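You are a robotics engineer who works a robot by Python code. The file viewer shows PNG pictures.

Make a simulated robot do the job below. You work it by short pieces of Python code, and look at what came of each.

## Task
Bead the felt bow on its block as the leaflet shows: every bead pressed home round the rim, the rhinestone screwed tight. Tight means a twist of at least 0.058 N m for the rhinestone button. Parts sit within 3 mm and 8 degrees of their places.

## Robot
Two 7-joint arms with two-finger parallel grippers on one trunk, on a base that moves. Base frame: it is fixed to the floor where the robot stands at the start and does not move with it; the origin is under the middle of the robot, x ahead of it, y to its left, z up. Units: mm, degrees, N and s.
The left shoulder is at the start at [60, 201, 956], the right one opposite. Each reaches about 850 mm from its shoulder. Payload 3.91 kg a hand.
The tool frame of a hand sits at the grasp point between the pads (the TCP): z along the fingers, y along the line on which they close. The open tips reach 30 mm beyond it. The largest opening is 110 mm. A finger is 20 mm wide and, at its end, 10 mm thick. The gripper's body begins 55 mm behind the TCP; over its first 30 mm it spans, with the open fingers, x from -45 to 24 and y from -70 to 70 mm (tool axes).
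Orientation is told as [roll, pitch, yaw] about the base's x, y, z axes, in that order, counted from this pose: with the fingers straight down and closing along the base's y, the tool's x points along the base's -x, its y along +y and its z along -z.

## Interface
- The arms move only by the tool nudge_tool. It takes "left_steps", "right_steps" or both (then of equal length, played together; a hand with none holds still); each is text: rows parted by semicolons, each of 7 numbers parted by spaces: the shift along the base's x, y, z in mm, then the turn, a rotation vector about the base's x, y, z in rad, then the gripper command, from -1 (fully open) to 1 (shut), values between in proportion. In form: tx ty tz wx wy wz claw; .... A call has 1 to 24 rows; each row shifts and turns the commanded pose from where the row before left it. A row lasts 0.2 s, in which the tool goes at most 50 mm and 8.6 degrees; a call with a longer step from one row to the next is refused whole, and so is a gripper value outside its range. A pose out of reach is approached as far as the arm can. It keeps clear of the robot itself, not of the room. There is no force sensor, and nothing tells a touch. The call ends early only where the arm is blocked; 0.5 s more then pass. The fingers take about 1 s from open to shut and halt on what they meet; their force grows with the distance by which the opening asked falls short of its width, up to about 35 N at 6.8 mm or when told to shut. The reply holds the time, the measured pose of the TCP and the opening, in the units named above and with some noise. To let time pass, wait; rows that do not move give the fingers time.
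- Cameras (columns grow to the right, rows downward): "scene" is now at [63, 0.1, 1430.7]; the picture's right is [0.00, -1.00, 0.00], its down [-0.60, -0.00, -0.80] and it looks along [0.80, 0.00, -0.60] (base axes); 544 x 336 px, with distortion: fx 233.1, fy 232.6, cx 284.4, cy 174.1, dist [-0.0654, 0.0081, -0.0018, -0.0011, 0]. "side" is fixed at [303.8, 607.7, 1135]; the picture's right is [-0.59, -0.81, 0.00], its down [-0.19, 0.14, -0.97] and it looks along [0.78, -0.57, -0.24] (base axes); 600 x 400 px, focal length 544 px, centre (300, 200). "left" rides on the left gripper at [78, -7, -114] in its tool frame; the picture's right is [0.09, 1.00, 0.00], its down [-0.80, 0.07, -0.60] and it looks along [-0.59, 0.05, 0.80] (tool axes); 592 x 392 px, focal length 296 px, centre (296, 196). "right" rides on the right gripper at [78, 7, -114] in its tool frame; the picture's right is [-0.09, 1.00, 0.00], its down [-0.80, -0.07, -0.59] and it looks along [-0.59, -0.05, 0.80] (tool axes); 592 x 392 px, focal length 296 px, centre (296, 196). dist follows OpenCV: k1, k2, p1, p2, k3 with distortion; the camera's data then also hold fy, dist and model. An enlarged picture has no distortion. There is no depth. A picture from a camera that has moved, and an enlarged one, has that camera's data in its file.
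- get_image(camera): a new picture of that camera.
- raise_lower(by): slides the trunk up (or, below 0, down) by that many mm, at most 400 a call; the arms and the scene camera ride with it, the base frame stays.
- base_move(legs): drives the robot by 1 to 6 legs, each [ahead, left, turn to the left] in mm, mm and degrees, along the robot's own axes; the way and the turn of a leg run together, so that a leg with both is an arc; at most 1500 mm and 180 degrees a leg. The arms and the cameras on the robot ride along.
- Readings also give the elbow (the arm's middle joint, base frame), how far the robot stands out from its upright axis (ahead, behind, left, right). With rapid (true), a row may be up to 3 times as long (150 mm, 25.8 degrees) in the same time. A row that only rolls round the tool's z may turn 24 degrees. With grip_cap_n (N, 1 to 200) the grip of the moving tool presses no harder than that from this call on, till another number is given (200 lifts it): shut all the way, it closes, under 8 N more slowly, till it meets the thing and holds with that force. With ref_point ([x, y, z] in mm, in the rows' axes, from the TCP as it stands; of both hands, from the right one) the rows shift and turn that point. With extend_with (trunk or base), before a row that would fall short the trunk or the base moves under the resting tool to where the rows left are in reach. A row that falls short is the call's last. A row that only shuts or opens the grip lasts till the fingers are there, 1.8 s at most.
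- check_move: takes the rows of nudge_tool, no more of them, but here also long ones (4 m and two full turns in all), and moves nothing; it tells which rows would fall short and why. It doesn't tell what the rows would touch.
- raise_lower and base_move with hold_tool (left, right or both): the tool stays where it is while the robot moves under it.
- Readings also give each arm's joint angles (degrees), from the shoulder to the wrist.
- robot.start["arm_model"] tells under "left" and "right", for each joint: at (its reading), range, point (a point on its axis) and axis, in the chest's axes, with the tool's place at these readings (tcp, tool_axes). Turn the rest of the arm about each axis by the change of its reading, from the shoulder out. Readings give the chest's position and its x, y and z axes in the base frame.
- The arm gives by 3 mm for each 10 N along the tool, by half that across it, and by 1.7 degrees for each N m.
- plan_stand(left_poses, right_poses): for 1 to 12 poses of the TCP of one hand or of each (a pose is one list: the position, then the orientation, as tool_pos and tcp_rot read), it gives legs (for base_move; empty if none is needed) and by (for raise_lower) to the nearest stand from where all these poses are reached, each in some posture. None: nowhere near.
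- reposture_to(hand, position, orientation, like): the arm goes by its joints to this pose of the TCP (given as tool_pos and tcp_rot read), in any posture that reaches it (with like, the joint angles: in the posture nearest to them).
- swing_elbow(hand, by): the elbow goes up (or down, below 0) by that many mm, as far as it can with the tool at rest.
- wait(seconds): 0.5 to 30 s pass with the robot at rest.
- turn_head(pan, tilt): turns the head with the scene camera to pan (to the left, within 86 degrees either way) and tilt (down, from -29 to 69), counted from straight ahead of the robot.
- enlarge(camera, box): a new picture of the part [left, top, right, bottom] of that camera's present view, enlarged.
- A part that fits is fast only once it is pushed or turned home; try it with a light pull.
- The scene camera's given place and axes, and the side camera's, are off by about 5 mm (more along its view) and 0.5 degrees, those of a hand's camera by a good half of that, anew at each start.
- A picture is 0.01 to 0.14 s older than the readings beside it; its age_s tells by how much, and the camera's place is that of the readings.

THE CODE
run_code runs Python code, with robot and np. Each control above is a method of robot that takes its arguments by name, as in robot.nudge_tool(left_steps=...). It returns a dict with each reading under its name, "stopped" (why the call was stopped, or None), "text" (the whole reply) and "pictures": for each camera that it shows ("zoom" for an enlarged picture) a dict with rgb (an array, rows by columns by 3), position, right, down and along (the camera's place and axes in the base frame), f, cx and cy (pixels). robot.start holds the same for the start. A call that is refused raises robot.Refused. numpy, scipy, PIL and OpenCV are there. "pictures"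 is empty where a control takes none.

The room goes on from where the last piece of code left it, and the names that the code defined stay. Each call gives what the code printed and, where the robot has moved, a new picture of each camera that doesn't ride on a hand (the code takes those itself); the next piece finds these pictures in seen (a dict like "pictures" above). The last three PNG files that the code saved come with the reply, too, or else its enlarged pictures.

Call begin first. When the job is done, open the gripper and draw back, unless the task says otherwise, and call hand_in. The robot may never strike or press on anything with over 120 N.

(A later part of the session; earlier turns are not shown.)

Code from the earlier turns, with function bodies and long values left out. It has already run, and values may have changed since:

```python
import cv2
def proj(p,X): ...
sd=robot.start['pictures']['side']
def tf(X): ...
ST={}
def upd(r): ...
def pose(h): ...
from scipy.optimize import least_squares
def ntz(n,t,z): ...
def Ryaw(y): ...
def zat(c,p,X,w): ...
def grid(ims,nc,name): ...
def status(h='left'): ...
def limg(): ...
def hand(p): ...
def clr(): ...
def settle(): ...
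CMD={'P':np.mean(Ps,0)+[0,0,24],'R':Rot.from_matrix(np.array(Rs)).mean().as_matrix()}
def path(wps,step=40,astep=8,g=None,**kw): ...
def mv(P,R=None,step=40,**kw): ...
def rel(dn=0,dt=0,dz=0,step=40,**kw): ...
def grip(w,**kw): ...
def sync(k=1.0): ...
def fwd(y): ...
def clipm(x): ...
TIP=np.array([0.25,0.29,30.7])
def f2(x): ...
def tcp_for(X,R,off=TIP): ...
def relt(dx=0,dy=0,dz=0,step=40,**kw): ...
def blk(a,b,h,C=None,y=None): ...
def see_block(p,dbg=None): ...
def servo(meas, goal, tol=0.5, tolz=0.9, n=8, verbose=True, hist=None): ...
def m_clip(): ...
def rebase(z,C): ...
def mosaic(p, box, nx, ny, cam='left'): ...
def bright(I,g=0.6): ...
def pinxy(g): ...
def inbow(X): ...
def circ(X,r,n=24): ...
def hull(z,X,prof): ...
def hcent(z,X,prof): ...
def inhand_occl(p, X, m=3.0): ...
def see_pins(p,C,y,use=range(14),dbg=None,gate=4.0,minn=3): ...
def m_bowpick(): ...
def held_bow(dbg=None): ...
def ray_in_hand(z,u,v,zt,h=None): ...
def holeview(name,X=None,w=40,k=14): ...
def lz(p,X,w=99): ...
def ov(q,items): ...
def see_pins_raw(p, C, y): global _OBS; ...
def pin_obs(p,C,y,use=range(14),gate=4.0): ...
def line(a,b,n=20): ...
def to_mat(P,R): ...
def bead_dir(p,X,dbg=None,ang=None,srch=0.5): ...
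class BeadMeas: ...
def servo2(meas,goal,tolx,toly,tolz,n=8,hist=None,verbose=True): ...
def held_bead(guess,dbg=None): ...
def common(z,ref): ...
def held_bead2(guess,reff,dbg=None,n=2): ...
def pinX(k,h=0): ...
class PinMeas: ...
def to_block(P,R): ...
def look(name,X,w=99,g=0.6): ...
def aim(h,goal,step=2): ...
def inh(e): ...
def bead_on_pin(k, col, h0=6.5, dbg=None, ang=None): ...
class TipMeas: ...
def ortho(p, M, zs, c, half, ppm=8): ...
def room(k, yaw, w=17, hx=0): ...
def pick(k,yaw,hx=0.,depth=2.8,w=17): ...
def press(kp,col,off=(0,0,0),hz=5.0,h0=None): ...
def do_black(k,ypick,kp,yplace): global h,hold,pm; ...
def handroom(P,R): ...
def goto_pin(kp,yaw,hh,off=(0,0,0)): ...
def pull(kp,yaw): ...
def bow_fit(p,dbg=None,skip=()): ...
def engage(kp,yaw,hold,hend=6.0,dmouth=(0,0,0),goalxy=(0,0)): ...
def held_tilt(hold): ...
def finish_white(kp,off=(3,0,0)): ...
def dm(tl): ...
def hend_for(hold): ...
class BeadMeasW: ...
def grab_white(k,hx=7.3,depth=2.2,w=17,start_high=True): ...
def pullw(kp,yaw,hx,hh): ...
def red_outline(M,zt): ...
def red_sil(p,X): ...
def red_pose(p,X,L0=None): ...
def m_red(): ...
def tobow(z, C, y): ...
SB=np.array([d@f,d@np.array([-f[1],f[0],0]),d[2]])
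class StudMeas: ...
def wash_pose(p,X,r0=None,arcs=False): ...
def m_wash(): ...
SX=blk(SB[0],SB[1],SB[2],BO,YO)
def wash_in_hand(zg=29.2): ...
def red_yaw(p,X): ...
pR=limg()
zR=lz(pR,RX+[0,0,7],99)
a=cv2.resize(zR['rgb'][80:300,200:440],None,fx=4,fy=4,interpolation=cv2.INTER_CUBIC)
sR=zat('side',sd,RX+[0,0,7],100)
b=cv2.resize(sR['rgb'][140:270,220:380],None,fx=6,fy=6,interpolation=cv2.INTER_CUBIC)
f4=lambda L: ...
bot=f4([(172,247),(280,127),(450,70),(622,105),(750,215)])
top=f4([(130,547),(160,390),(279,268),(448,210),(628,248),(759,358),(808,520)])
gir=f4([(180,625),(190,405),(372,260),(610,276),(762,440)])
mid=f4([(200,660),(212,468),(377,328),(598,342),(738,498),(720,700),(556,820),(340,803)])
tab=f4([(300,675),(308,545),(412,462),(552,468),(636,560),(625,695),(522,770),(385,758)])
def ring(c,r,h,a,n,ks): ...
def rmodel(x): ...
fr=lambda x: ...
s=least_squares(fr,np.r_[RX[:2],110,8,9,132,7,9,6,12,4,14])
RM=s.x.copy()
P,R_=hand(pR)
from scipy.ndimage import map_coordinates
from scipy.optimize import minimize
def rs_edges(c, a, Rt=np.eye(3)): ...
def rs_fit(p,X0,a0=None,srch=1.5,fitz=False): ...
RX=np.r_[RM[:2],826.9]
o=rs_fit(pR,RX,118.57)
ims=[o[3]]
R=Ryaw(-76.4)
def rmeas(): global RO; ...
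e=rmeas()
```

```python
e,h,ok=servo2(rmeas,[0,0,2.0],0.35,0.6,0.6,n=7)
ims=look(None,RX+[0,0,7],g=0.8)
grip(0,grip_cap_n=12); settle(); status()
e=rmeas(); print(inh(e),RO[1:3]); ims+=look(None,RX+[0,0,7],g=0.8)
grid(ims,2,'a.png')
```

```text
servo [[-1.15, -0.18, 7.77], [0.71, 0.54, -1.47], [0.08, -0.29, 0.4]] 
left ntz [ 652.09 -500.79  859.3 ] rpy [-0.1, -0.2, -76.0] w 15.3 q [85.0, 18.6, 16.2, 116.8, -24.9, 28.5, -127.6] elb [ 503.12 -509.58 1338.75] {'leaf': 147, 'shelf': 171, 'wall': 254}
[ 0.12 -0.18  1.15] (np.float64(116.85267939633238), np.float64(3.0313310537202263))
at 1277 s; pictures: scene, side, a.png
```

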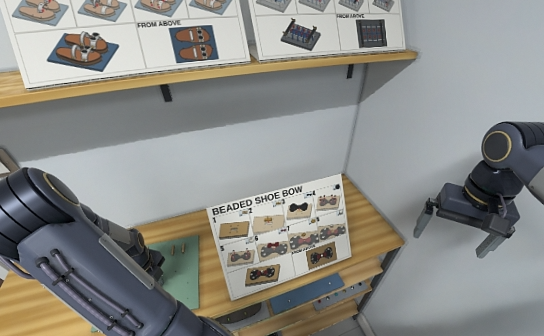

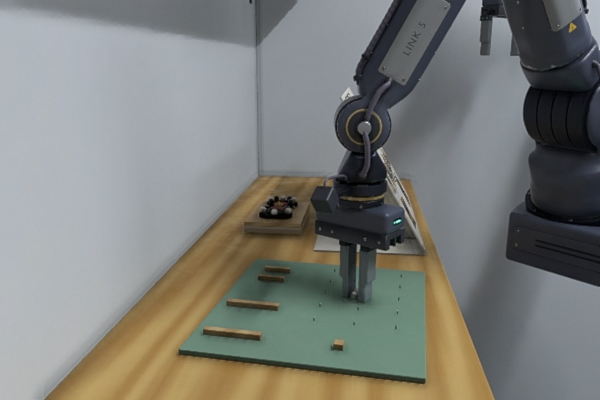

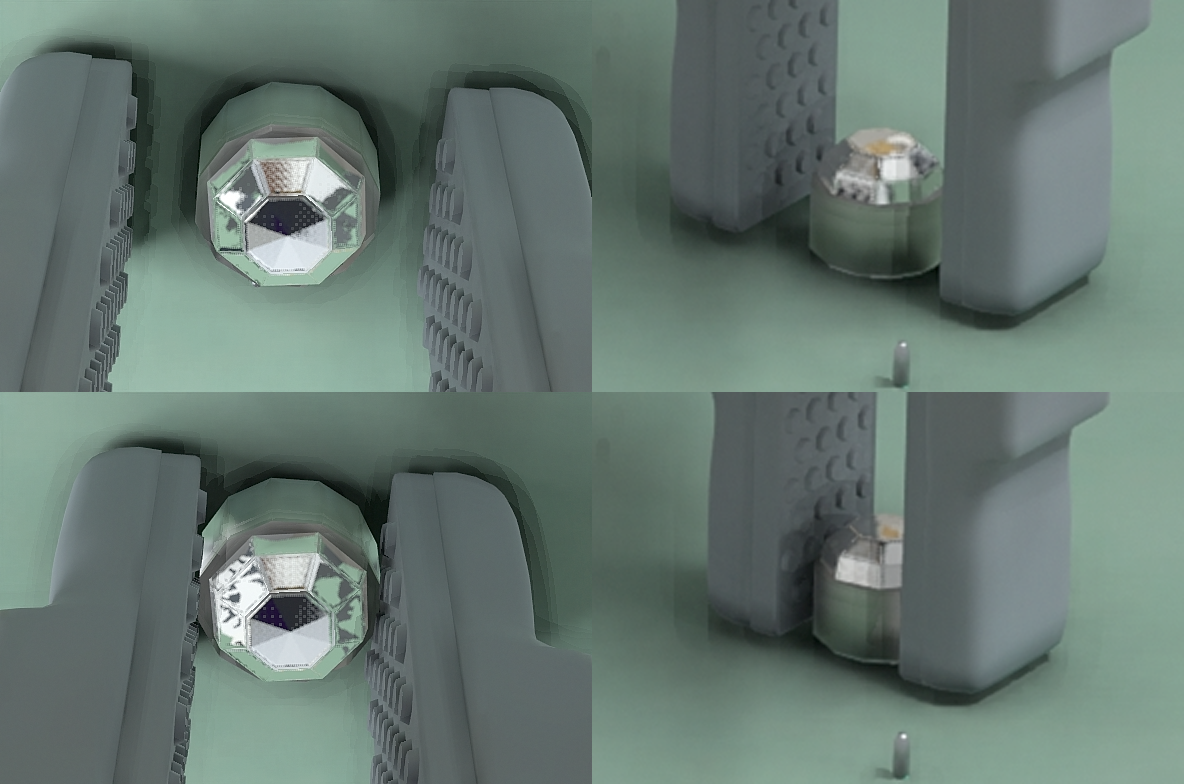

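```python
L_=[]
for i in range(5):
    upd(robot.wait(seconds=0.5)); p=limg(); P,R_=hand(p); o=rs_fit(p,RX,117,srch=1.0); L_.append(R_.T@(o[0]-P)); 
L_=np.array(L_); print(np.round(L_,2),L_.mean(0))
HS=L_.mean(0)
def rs_in_hand(H,fitz=False):
    p=limg(); P,R_=hand(p); yaw=np.degrees(np.arctan2(-R_[1,0],-R_[0,0])); o=rs_fit(p,P+R_@H,None,srch=1.0,fitz=fitz); return R_.T@(o[0]-P),(o[1]-yaw)%45,o[2],o[3]
print(rs_in_hand(HS)[:3], rs_in_hand(HS,True)[:3])
rel(0,0,15,step=3); settle(); print(rs_in_hand(HS)[:3], rs_in_hand(HS,True)[:3])
grid(look(None,RX+[0,0,20],g=0.8),2,'a.png')
```

```text
[[ 0.14  0.47 31.85]
 [ 0.08  0.47 31.95]
 [ 0.08  0.47 31.95]
 [ 0.07  0.48 31.95]
 [ 0.08  0.47 31.95]] [ 0.09  0.47 31.93]
(array([ 0.09,  0.46, 31.93]), np.float64(12.921068787836035), np.float64(3.0559469203860123)) (array([-0.27,  0.49, 32.55]), np.float64(12.973866160099647), np.float64(3.0613160771777834))
(array([ 0.11,  0.47, 31.93]), np.float64(14.625660786164147), np.float64(3.1545856608200613)) (array([-0.56,  0.53, 33.07]), np.float64(14.628472317332864), np.float64(3.212875734978835))
at 1281 s; pictures: scene, side, a.png
```

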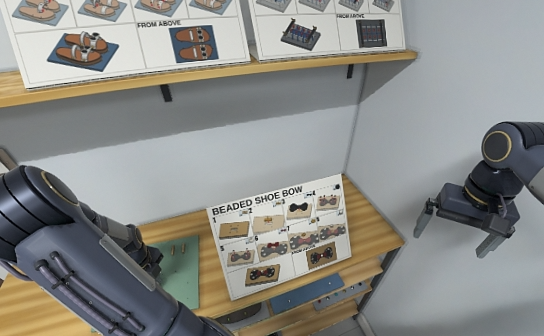

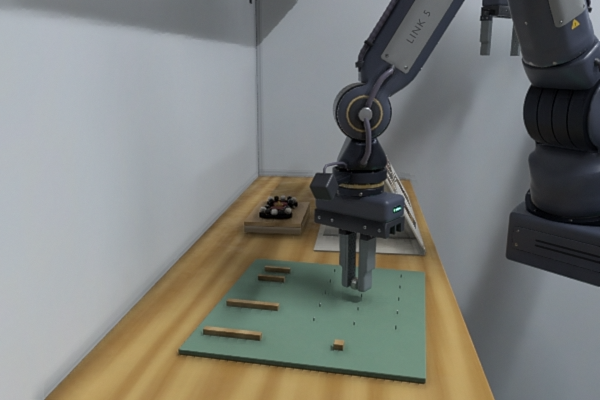

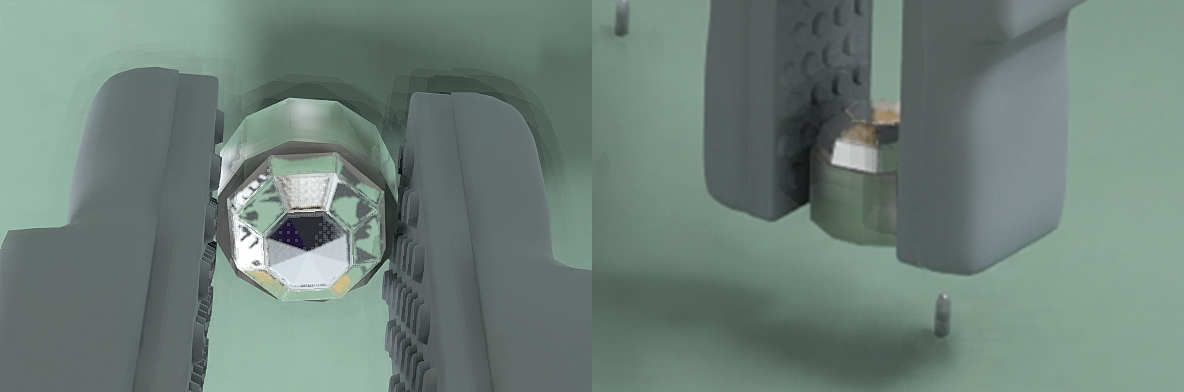

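```python
R=Ryaw(-43.2)
to_block(tcp_for(SX+[0,0,8],R,HS),R); status()
sm=StudMeas(HS)
e,h,ok=servo2(sm,[0,0,SB[2]+4],0.5,0.5,0.8,n=4)
e,h,ok=servo2(sm,[0,0,SB[2]+2],0.35,0.35,0.7,n=6,hist=h)
print(rs_in_hand(HS)[:3], rs_in_hand(HS,True)[:3])
ims=look(None,SX,g=0.8); status()
s1=zat('side',sd,SX,100); b=cv2.resize(s1['rgb'][130:260,220:380],None,fx=6,fy=6,interpolation=cv2.INTER_CUBIC); grid([bright(b,0.55)],1,'b.png')
grid(ims,2,'a.png')
```

```text
left ntz [ 813.7  -878.57  903.5 ] rpy [0.1, -0.1, -43.0] w 15.3 q [26.2, 45.3, 14.7, 73.9, -34.6, 60.5, -43.5] elb [ 626.31 -678.92 1263.1 ] {'leaf': 55, 'shelf': 93, 'wall': 92}
  servo [[1.42, -2.07, 3.64], [-0.2, -0.3, -0.5]] 
  servo [[-0.2, -0.3, 1.5], [0.8, 0.06, -0.44], [0.78, 0.15, 0.69], [-0.13, -0.12, -0.26]] 
(array([-0.01,  0.4 , 31.93]), np.float64(15.941595261378836), np.float64(2.8788240430248955)) (array([-0.73,  0.45, 33.19]), np.float64(15.912743117589663), np.float64(2.980543568426132))
left ntz [ 815.69 -880.42  897.3 ] rpy [0.1, -0.1, -43.0] w 15.3 q [26.2, 46.2, 14.5, 73.3, -34.7, 60.1, -43.5] elb [ 628.79 -681.15 1258.97] {'leaf': 53, 'shelf': 94, 'wall': 90}
at 1291 s; pictures: scene, side, b.png, a.png
```

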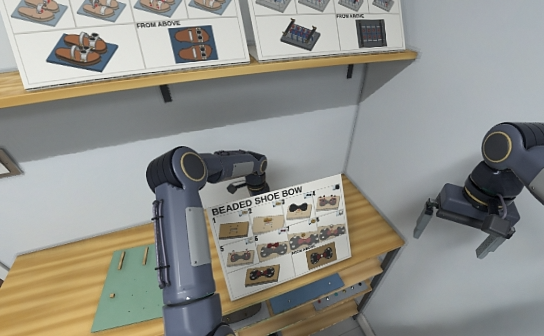

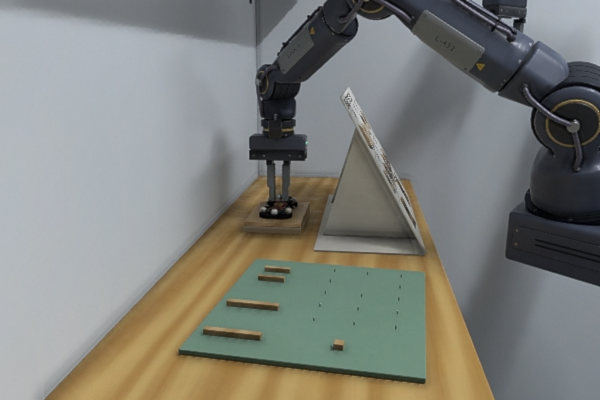

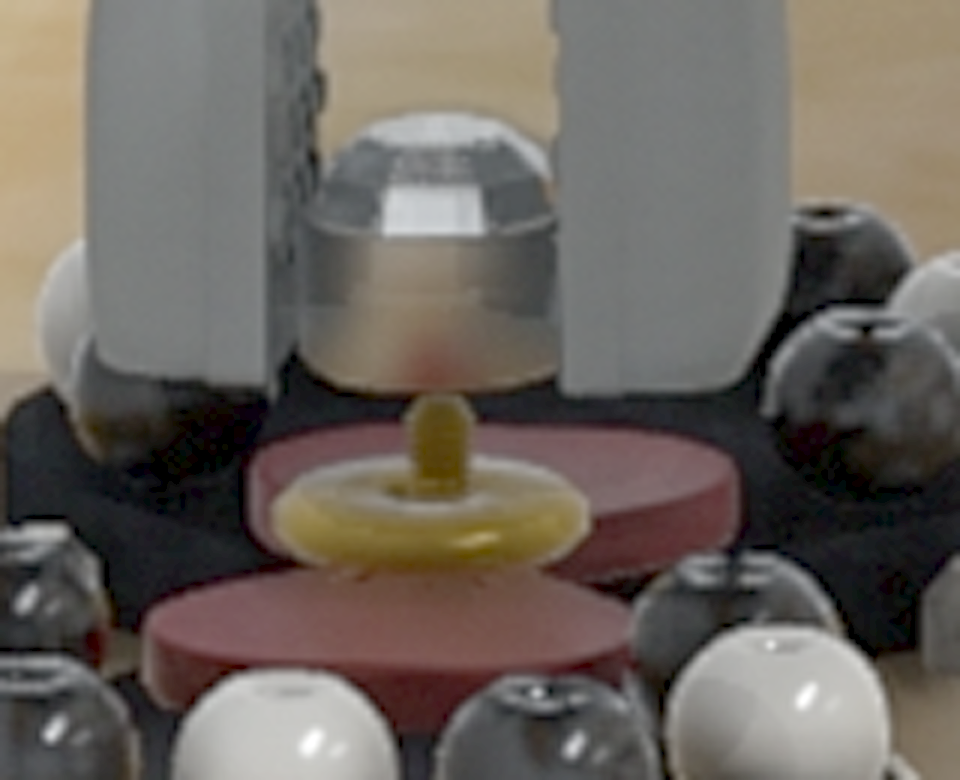

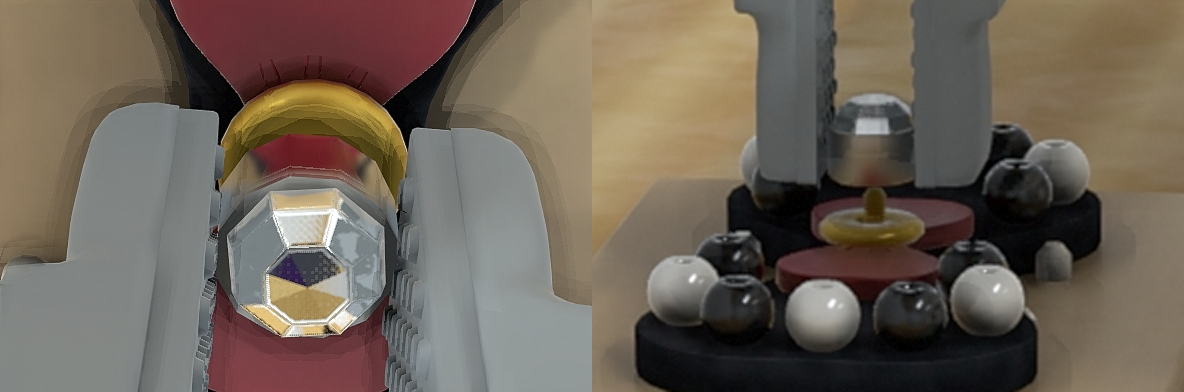

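```python
HS=np.array([0.3,0.45,31.35]); sm=StudMeas(HS)
rel(0,0,2,step=2); settle()
def yaw_of(R): return np.degrees(np.arctan2(-R[1,0],-R[0,0]))
def nt(e): return np.round(tf(e),2)
lg=[]
for y in [-43.2,-10,25,60,25,-10,-45,-80,-115,-150]:
    if abs(y-yaw_of(CMD['R']))>1: mv(CMD['P'],Ryaw(y)); settle()
    try: e=sm(); print(y,nt(e),tf(pose('left')[0]-CMD['P']),ST['left_joint angles'],clr(),sm.log[-1] if sm.log else None)
    except Exception as ex: print(y,'fail',ex,clr())
    if clr()['leaf']<28: upd(robot.swing_elbow(hand='left',by=15)); print('swing',clr())
```

```text
-43.2 [-0.33 -0.63 16.81] [ 0.01  2.21 -0.74] [26.0, 46.0, 14.6, 73.3, -34.6, 60.4, -43.5] {'leaf': 54, 'shelf': 93, 'wall': 91} ([3, 5, 1], 0.08)
-10 [-0.    0.05 16.39] [-0.45  1.23 -0.44] [23.0, 45.5, 9.2, 73.4, -30.5, 58.9, -12.8] {'leaf': 54, 'shelf': 94, 'wall': 91} ([3, 5, 8, 1], 0.2)
25 [-0.07 -0.28 16.02] [-0.33  0.8  -0.74] [18.4, 45.4, 1.4, 73.1, -24.1, 57.6, 18.4] {'leaf': 54, 'shelf': 95, 'wall': 91} ([10, 3, 5, 8, 1], 0.15)
60 [ 0.21  0.57 16.33] [-1.34  1.91 -1.24] [13.8, 45.5, -6.7, 73.0, -17.4, 56.5, 49.4] {'leaf': 54, 'shelf': 99, 'wall': 90} ([10, 3, 8, 12, 1], 0.18)
25 [ 0.49  1.11 17.09] [0.69 3.24 0.96] [18.9, 45.1, 2.1, 73.3, -24.7, 57.6, 18.8] {'leaf': 55, 'shelf': 95, 'wall': 91} ([10, 3, 5, 8, 1], 0.13)
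-10 [ 0.67  0.74 16.81] [0.68 2.96 0.66] [22.8, 45.3, 8.7, 73.5, -30.2, 58.6, -13.0] {'leaf': 54, 'shelf': 93, 'wall': 91} ([3, 5, 8, 1], 0.16)
-45 [ 0.25  0.51 15.78] [-0.05  2.56 -2.04] [26.6, 46.1, 15.2, 73.2, -35.0, 60.5, -45.2] {'leaf': 54, 'shelf': 94, 'wall': 90} ([10, 3, 5, 1], 0.16)
-80 [ 0.09 -0.29 16.04] [-0.14  2.07 -0.44] [30.9, 47.2, 23.1, 73.1, -41.2, 62.9, -76.8] {'leaf': 53, 'shelf': 96, 'wall': 90} ([3, 5, 8, 1], 0.23)
-115 [ 0.4  -0.89 16.63] [ 0.44  0.56 -0.44] [33.8, 48.4, 28.6, 72.9, -45.5, 64.9, -109.8] {'leaf': 51, 'shelf': 100, 'wall': 89} ([10, 3, 5, 12, 1], 0.22)
-150 [ 0.39  0.16 16.43] [-0.03  2.99 -1.24] [36.3, 49.7, 33.6, 72.6, -49.5, 67.2, -143.1] {'leaf': 50, 'shelf': 105, 'wall': 89} ([10, 3, 5, 8, 12], 0.19)
at 1309 s; pictures: scene, side, 5234_zoom.png, 5235_zoom.png, 5236_zoom.png
```

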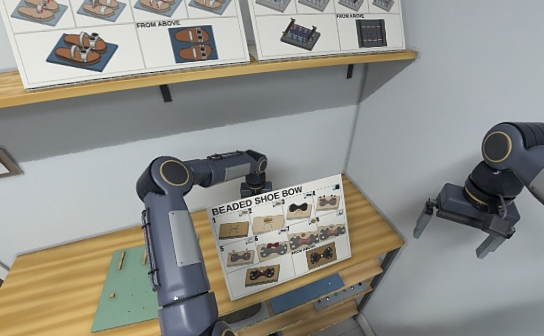

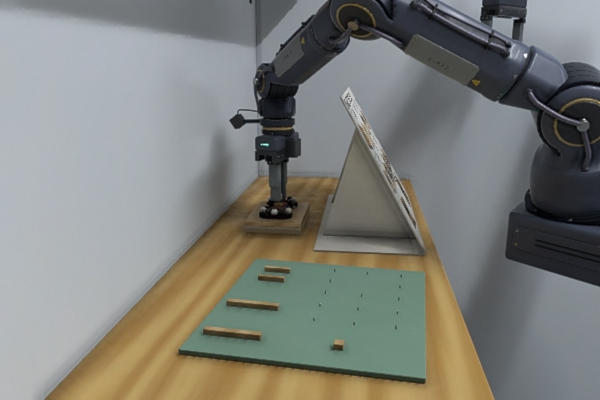

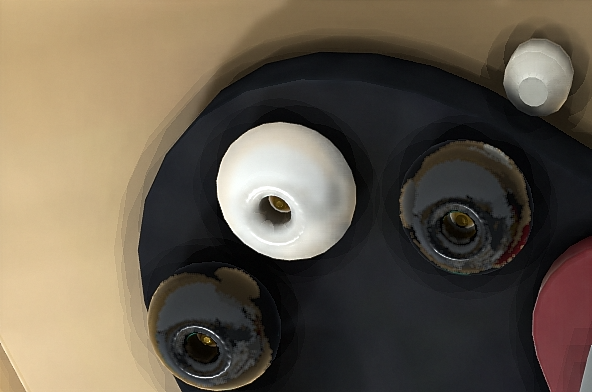

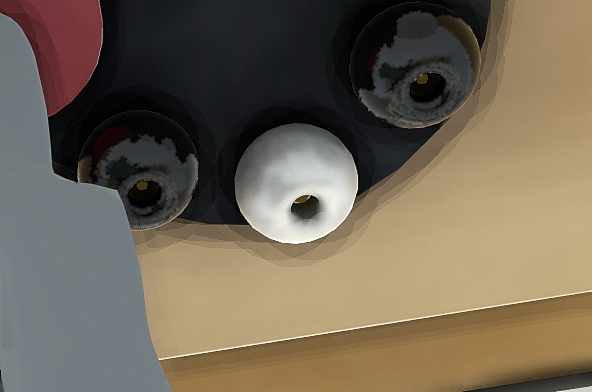

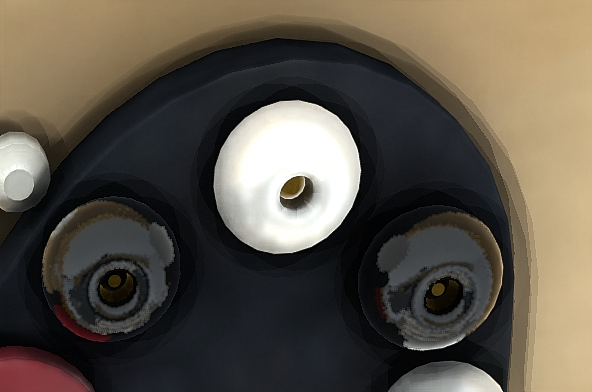

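```python
def side_crop(g=0.55,k=4):
    s1=zat('side',sd,SX,100); return bright(cv2.resize(s1['rgb'][142:240,226:374],None,fx=k,fy=k,interpolation=cv2.INTER_CUBIC),g)
mv(CMD['P'],Ryaw(-43.2)); settle()
G0_=ntz(-0.25,0,0)
e,h,ok=servo2(sm,G0_+[0,0,SB[2]+1.2],0.35,0.35,0.6,n=6)
ims=[side_crop()]
aim(h,G0_+[0,0,SB[2]-1.3],step=1); e=sm(); print(nt(e),rs_in_hand(HS)[:3]); h.append(e-CMD['P']); ims.append(side_crop())
grid(ims,2,'a.png')
```

```text
servo [[-0.45, 0.63, 3.64], [0.47, 0.93, -0.11], [-0.47, 0.67, -0.04], [-0.09, -0.19, -0.03]] 
[-0.04  0.28 11.06] (array([ 0.36,  0.4 , 31.35]), np.float64(15.85131448348686), np.float64(2.8292878502397976))
at 1317 s; pictures: scene, side, a.png
```

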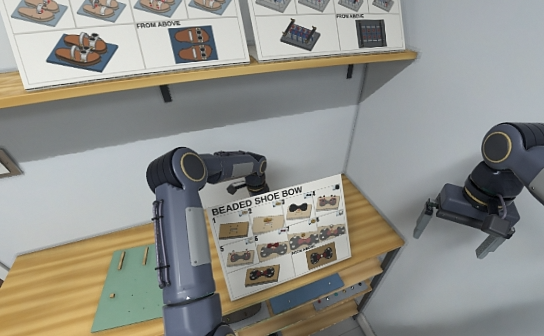

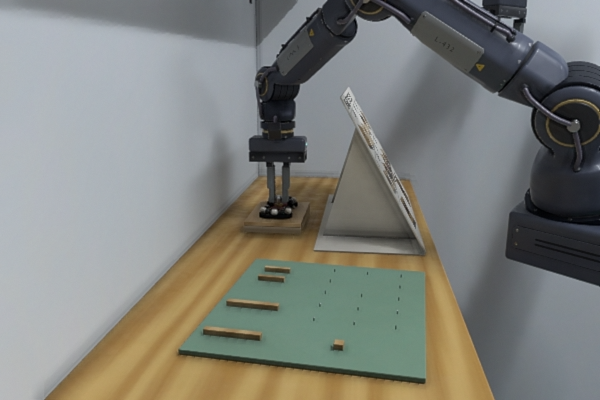

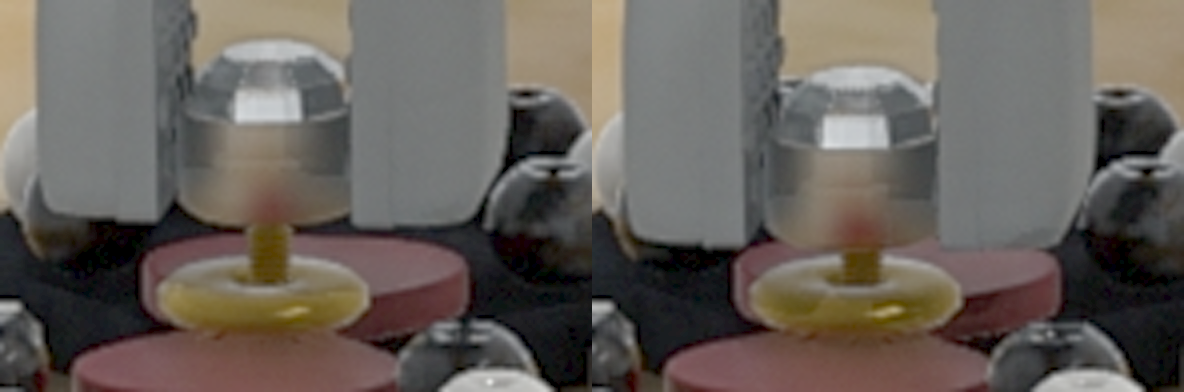

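```python
G0_=ntz(-0.4,0,0); ims=[]
w=0.85**np.arange(len(h))[::-1]; bias=(np.array(h)*w[:,None]).sum(0)/w.sum()
for zz in (9.6,8.2):
    mv(G0_+[0,0,zz]-bias,step=1); settle(); e=sm(); print(zz,nt(e),tf(sm.C),sm.y,rs_in_hand(HS)[:3]); ims.append(side_crop())
grid(ims,2,'a.png')
```

```text
9.6 [-0.65  0.12 10.69] [ 815.18 -880.87  851.65] -43.37126927206927 (array([ 0.37,  0.4 , 31.35]), np.float64(15.92286127640962), np.float64(2.9470784301718718))
8.2 [-0.39 -0.55  8.98] [ 815.18 -880.62  852.11] -43.0247821315744 (array([ 0.55,  0.28, 31.35]), np.float64(15.482301823403823), np.float64(2.8519474610865037))
at 1319 s; pictures: scene, side, a.png
```

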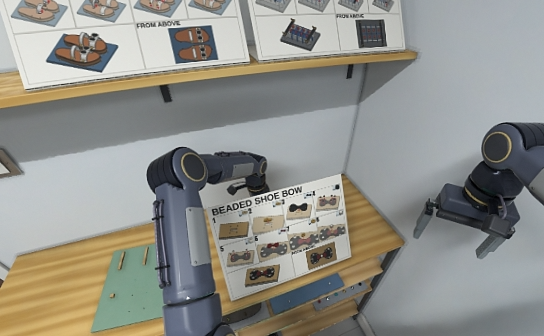

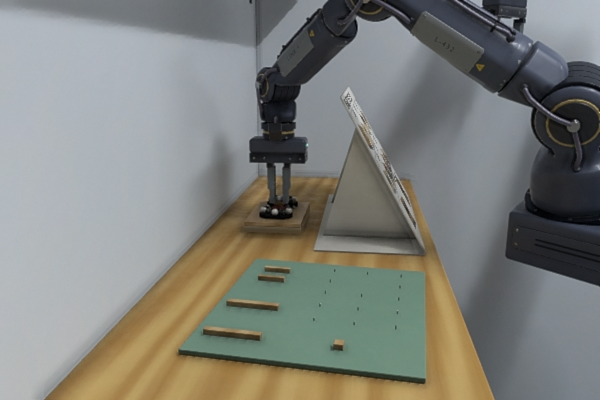

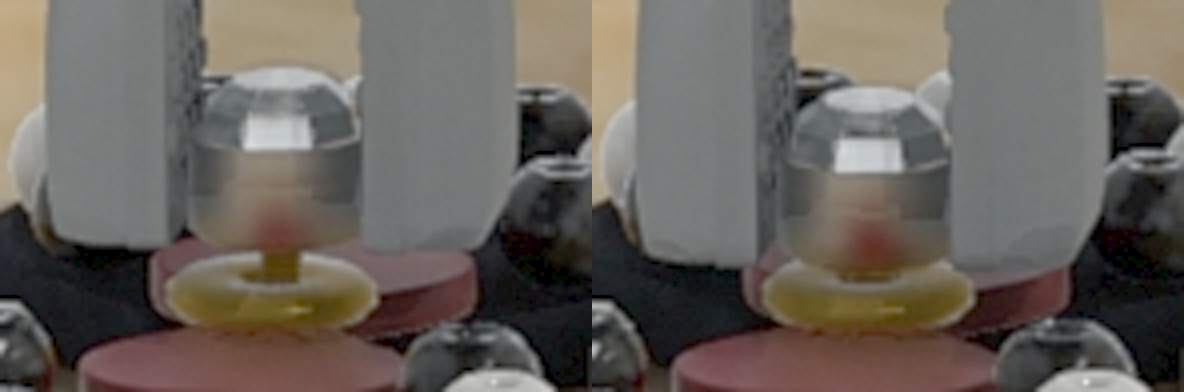

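```python
ims=[side_crop()]
mv(CMD['P']+ntz(0,0.3,-1.3),step=1); settle(); e=sm(); print(nt(e),tf(sm.C),sm.y,rs_in_hand(HS)[:3], nt(CMD['P']+bias)); ims.append(side_crop())
ims+=look(None,SX,g=0.8)
grid(ims,2,'a.png')
```

```text
[-0.43 -0.78  8.74] [ 815.68 -881.37  850.73] -43.120768959761755 (array([ 0.35,  0.22, 31.35]), np.float64(16.220801201580507), np.float64(2.8590747257621416)) [-0.4  0.3  6.9]
at 1320 s; pictures: scene, side, a.png
```

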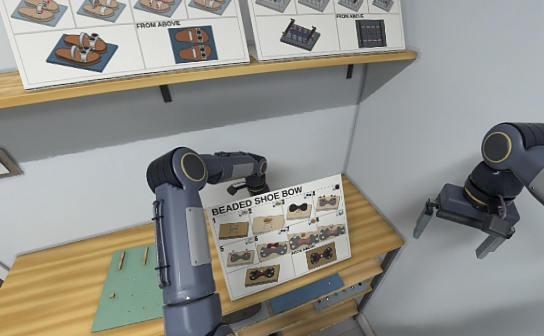

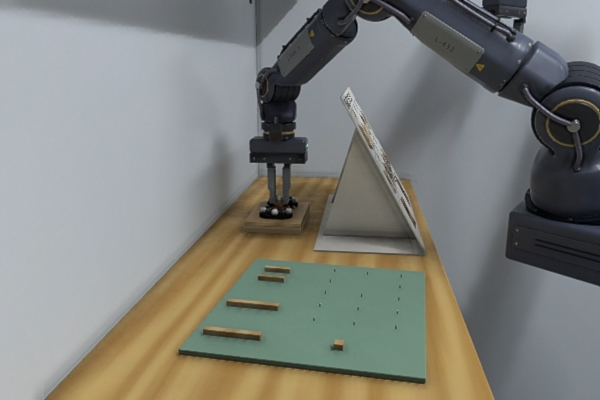

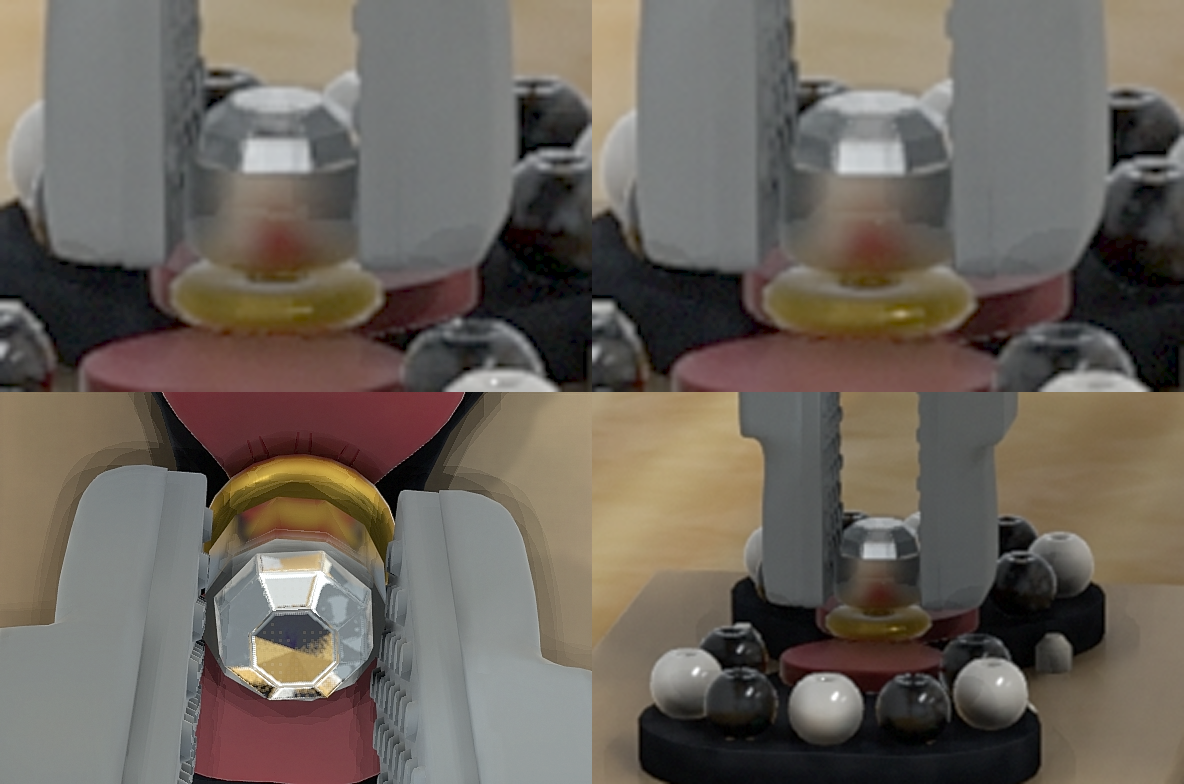

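```python
def state(tag=''):
    e=sm(); o=rs_in_hand(HS); p=sm.p
    print(tag,'yaw',round(yaw_of(pose('left')[1]),1),'e',nt(e),'cmd',nt(CMD['P']+bias),'bow',round(sm.y,2),'cup',np.round(o[0][:2],2),round(o[1],1),round(o[2],1),'w',ST['left_width'],'leaf',clr()['leaf'],sm.log[-1])
    return e,o
ims=[]
mv(CMD['P']+[0,0,0.3],Ryaw(-90)); settle(); state(); ims+=[bright(lz(sm.p,SX,150)['rgb'],0.8),side_crop()]
mv(CMD['P']+[0,0,-0.2],Ryaw(-150)); settle(); state(); ims+=[bright(lz(sm.p,SX,150)['rgb'],0.8),side_crop()]
grid(ims,2,'a.png')
```

```text
yaw -89.8 e [-0.73 -0.77  8.49] cmd [-0.4  0.3  7.2] bow -43.26 cup [0.34 0.26] 12.9 2.8 w 15.3 leaf 48 ([3, 5, 12, 1], 0.44)
 yaw -150.1 e [-1.02 -0.51  8.28] cmd [-0.4  0.3  7. ] bow -43.05 cup [0.26 0.31] 16.0 2.6 w 15.3 leaf 42 ([10, 3, 5, 8, 12], 0.17)
at 1325 s; pictures: scene, side, a.png
```

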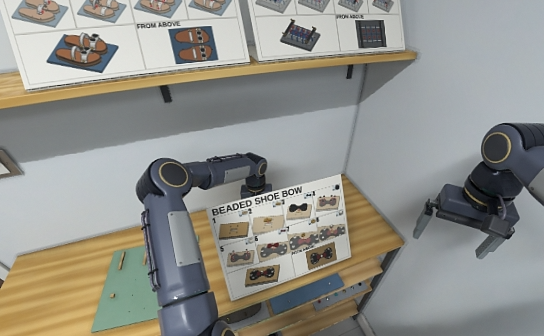

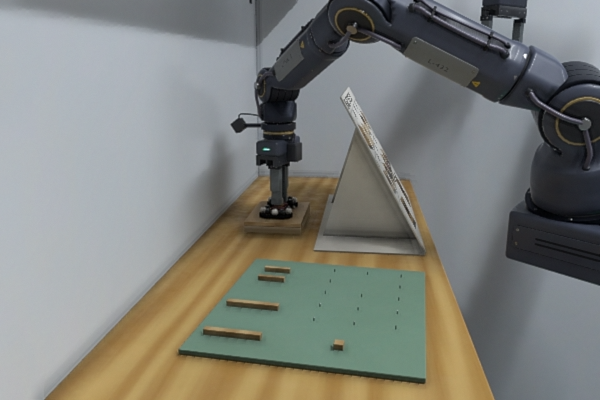

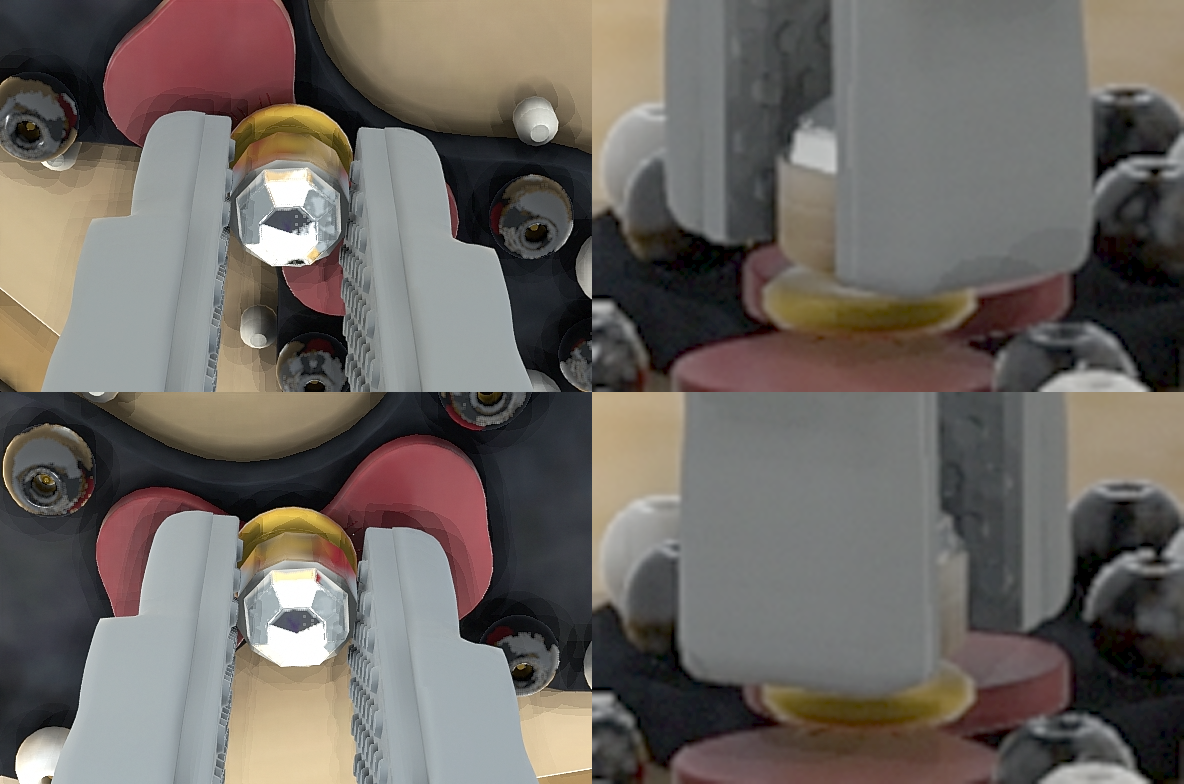

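```python
mv(CMD['P']+[0,0,0.8],step=1); grip(25); mv(CMD['P']+[0,0,1.8],step=2)
mv(CMD['P'],Ryaw(-43.2)); settle()
ZC=8.28
def cmeas():
    global CO,BF
    p=limg(); P,R_=hand(p); BF=bow_fit(p); X=blk(SB[0],SB[1],ZC,BF[0],BF[1]); CO=rs_fit(p,X,None,srch=1.5); cmeas.p=p
    e=P+R_@TIP-CO[0]; cmeas.off=CO[0]-X; return e
e=cmeas(); print(nt(e),CO[1:3],nt(cmeas.off),BF[1:]); print(red_yaw(cmeas.p,SX+[0,0,-10.6]))
grid([CO[3],side_crop()],2,'a.png'); status()
```

```text
[-0.74  0.83  2.1 ] (np.float64(0.24019921489741838), np.float64(3.365474251227112)) [-0.4  -1.02  0.  ] (np.float64(-43.2008067414221), [3, 5, 1], 0.02825142609443475)
(np.float64(-44.09482892528206), [478, 335], np.float64(38.06890309392418))
left ntz [ 813.58 -880.05  891.6 ] rpy [-0.2, -0.2, -43.2] w 25.4 q [26.9, 46.6, 15.3, 73.7, -35.4, 59.6, -43.3] elb [ 630.78 -680.34 1254.79] {'leaf': 49, 'shelf': 95, 'wall': 91}
at 1330 s; pictures: scene, side, a.png
```

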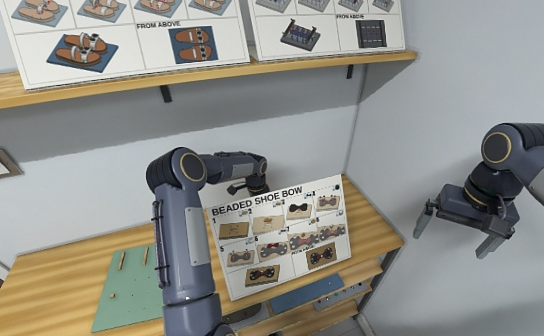

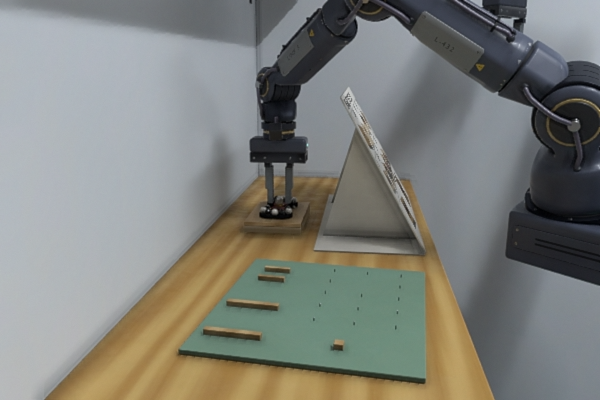

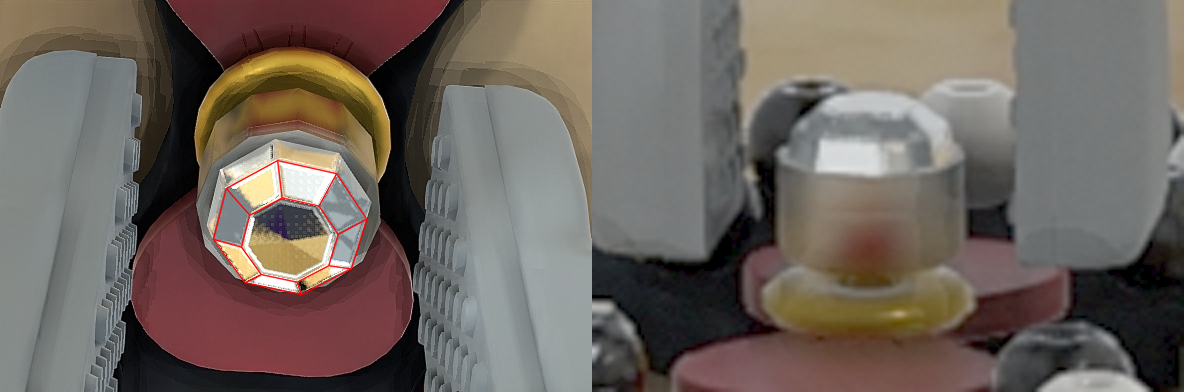

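```python
SIDE=[side_crop()]; ZC=8.65
def regrip(y0,hz=1.6,cap=12):
    mv(CMD['P'],Ryaw(y0)); settle()
    if clr()['leaf']<32: upd(robot.swing_elbow(hand='left',by=15)); sync(); print('swing',clr())
    e,h,ok=servo2(cmeas,[0,0,hz],0.4,0.4,0.6,n=7)
    print('  cup angle',round(CO[1],1),'score',round(CO[2],1),'off',nt(cmeas.off))
    grip(0,grip_cap_n=cap); settle(); e=cmeas(); print('  gripped',nt(e),'w',ST['left_width'],'angle',round(CO[1],1))
    w=0.85**np.arange(len(h))[::-1]; return (np.array(h)*w[:,None]).sum(0)/w.sum()
def rep(tag=''):
    e=cmeas(); y=yaw_of(hand(cmeas.p)[1]); print(tag,'yaw',round(y,1),'e',nt(e),'cup angle',round(CO[1]%45,1),'in hand',round((CO[1]-y)%45,1),'sc',round(CO[2],1),'off',nt(cmeas.off),'bow',round(BF[1],2),tf(BF[0]),'w',ST['left_width'],'leaf',clr()['leaf'])
    return bright(lz(cmeas.p,SX,150)['rgb'],0.8)
b_=regrip(60); ims=[rep('start')]
mv(np.array([0,0,1.6-1.5])-b_,step=1); settle(); rep('pressed')
for y in (-10,-80,-150):
    mv(CMD['P']+[0,0,-0.15],Ryaw(y)); settle(); ims.append(rep())
grid(ims,2,'a.png')
```

```text
servo [[1.05, 1.53, -0.07], [0.01, -0.49, -0.02], [-0.62, 0.36, 0.05], [0.21, -0.9, 0.17], [0.45, 0.49, 0.25], [-0.4, -0.11, 0.29]] 
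  cup angle 0.7 score 2.8 off [-0.31 -0.45  0.  ]
  gripped [0.16 0.05 1.62] w 15.0 angle 45.7
start yaw 60.3 e [0.16 0.05 1.62] cup angle 0.8 in hand 30.4 sc 2.9 off [-0.26 -0.44  0.  ] bow -43.1 [ 815.14 -881.68  851.4 ] w 15.0 leaf 50
pressed yaw 60.4 e [0.24 0.08 1.53] cup angle 1.0 in hand 30.6 sc 3.0 off [-0.51 -0.53  0.  ] bow -43.13 [ 815.7  -881.82  852.69] w 15.0 leaf 50
 yaw -10.2 e [ 0.12 -0.21  1.32] cup angle 19.9 in hand 30.1 sc 3.0 off [-0.3  -0.61  0.  ] bow -43.79 [ 815.37 -880.99  850.59] w 15.0 leaf 50
 yaw -80.0 e [-0.16 -0.3   1.12] cup angle 41.8 in hand 31.8 sc 2.9 off [-0.52 -0.6   0.  ] bow -43.83 [ 814.48 -880.96  852.74] w 15.0 leaf 49
 yaw -150.0 e [-0.48  0.12  0.97] cup angle 17.8 in hand 32.8 sc 2.7 off [-0.48 -0.59  0.  ] bow -43.83 [ 815.03 -882.31  851.53] w 15.0 leaf 45
at 1349 s; pictures: scene, side, a.png
```

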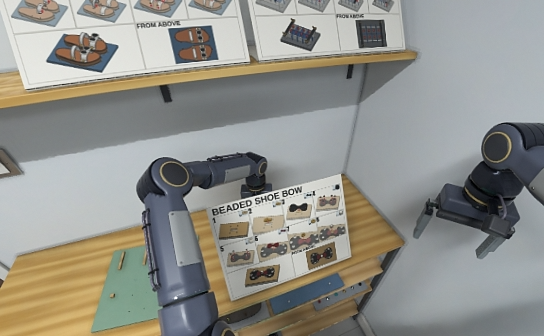

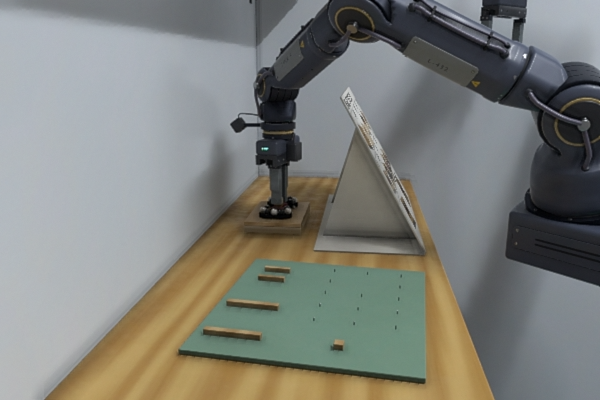

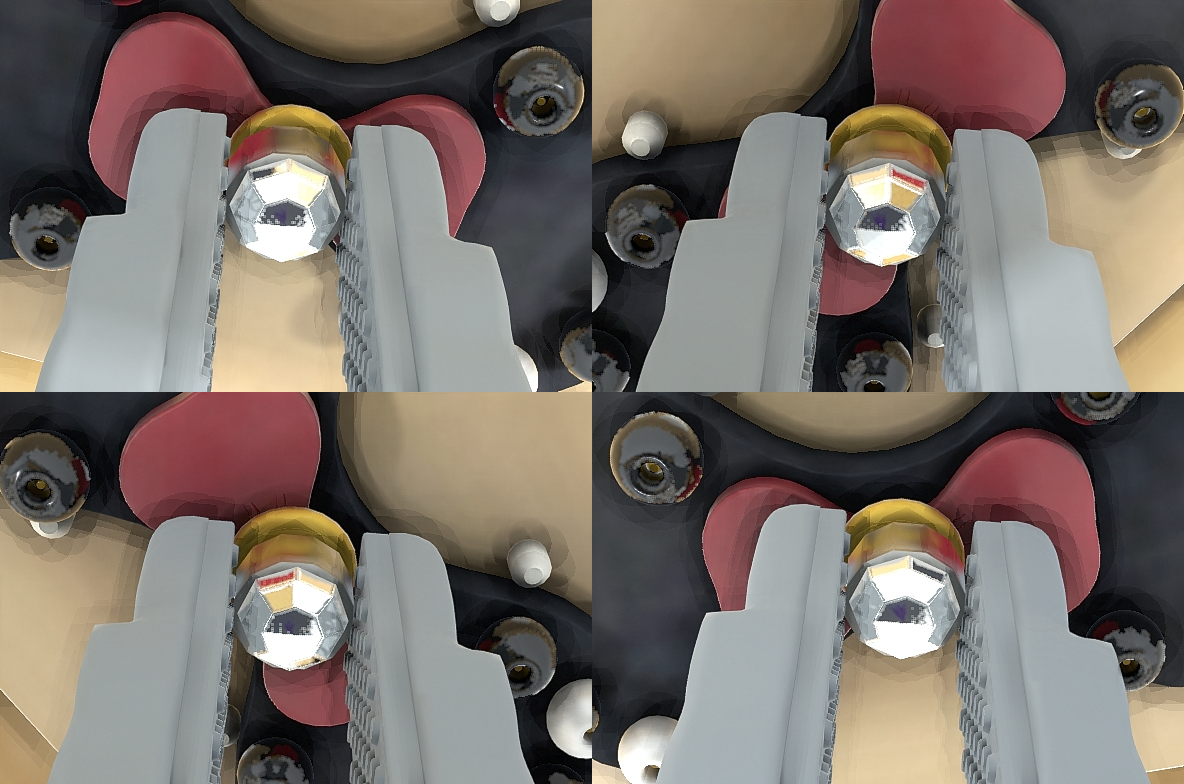

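```python
def letgo():
    mv(CMD['P']+[0,0,1.0],step=1); grip(25); mv(CMD['P']+[0,0,0.8],Ryaw(-43.2)); settle()
    SIDE.append(side_crop()); im=rep('open'); print('  red',red_yaw(cmeas.p,SX+[0,0,-10.6])); return im
im=letgo()
def prof(I,c0=245,c1=310): return I[:,c0:c1].astype(float).mean((1,2))
def shift(a,b,r0=70,r1=200):
    from scipy.ndimage import shift as sh, gaussian_filter1d as gf
    ga,gb=np.abs(gf(prof(a),2,order=1)),np.abs(gf(prof(b),2,order=1)); ds=np.arange(-10,45,0.25)
    return ds[np.argmax([np.dot(ga[r0:r1],sh(gb,-d,order=1)[r0:r1]) for d in ds])]/11.3
print([round(shift(SIDE[0],s_),2) for s_ in SIDE])
grid([SIDE[0],SIDE[-1]],2,'a.png')
```

```text
open yaw -43.0 e [-0.25 -0.25  2.28] cup angle 17.0 in hand 15.0 sc 3.2 off [-0.62 -0.73  0.  ] bow -43.8 [ 815.72 -880.78  851.69] w 25.1 leaf 50
  red (np.float64(-44.53059907163575), [480, 336], np.float64(37.89446702452992))
[np.float64(0.0), np.float64(0.35)]
at 1354 s; pictures: scene, side, a.png
```

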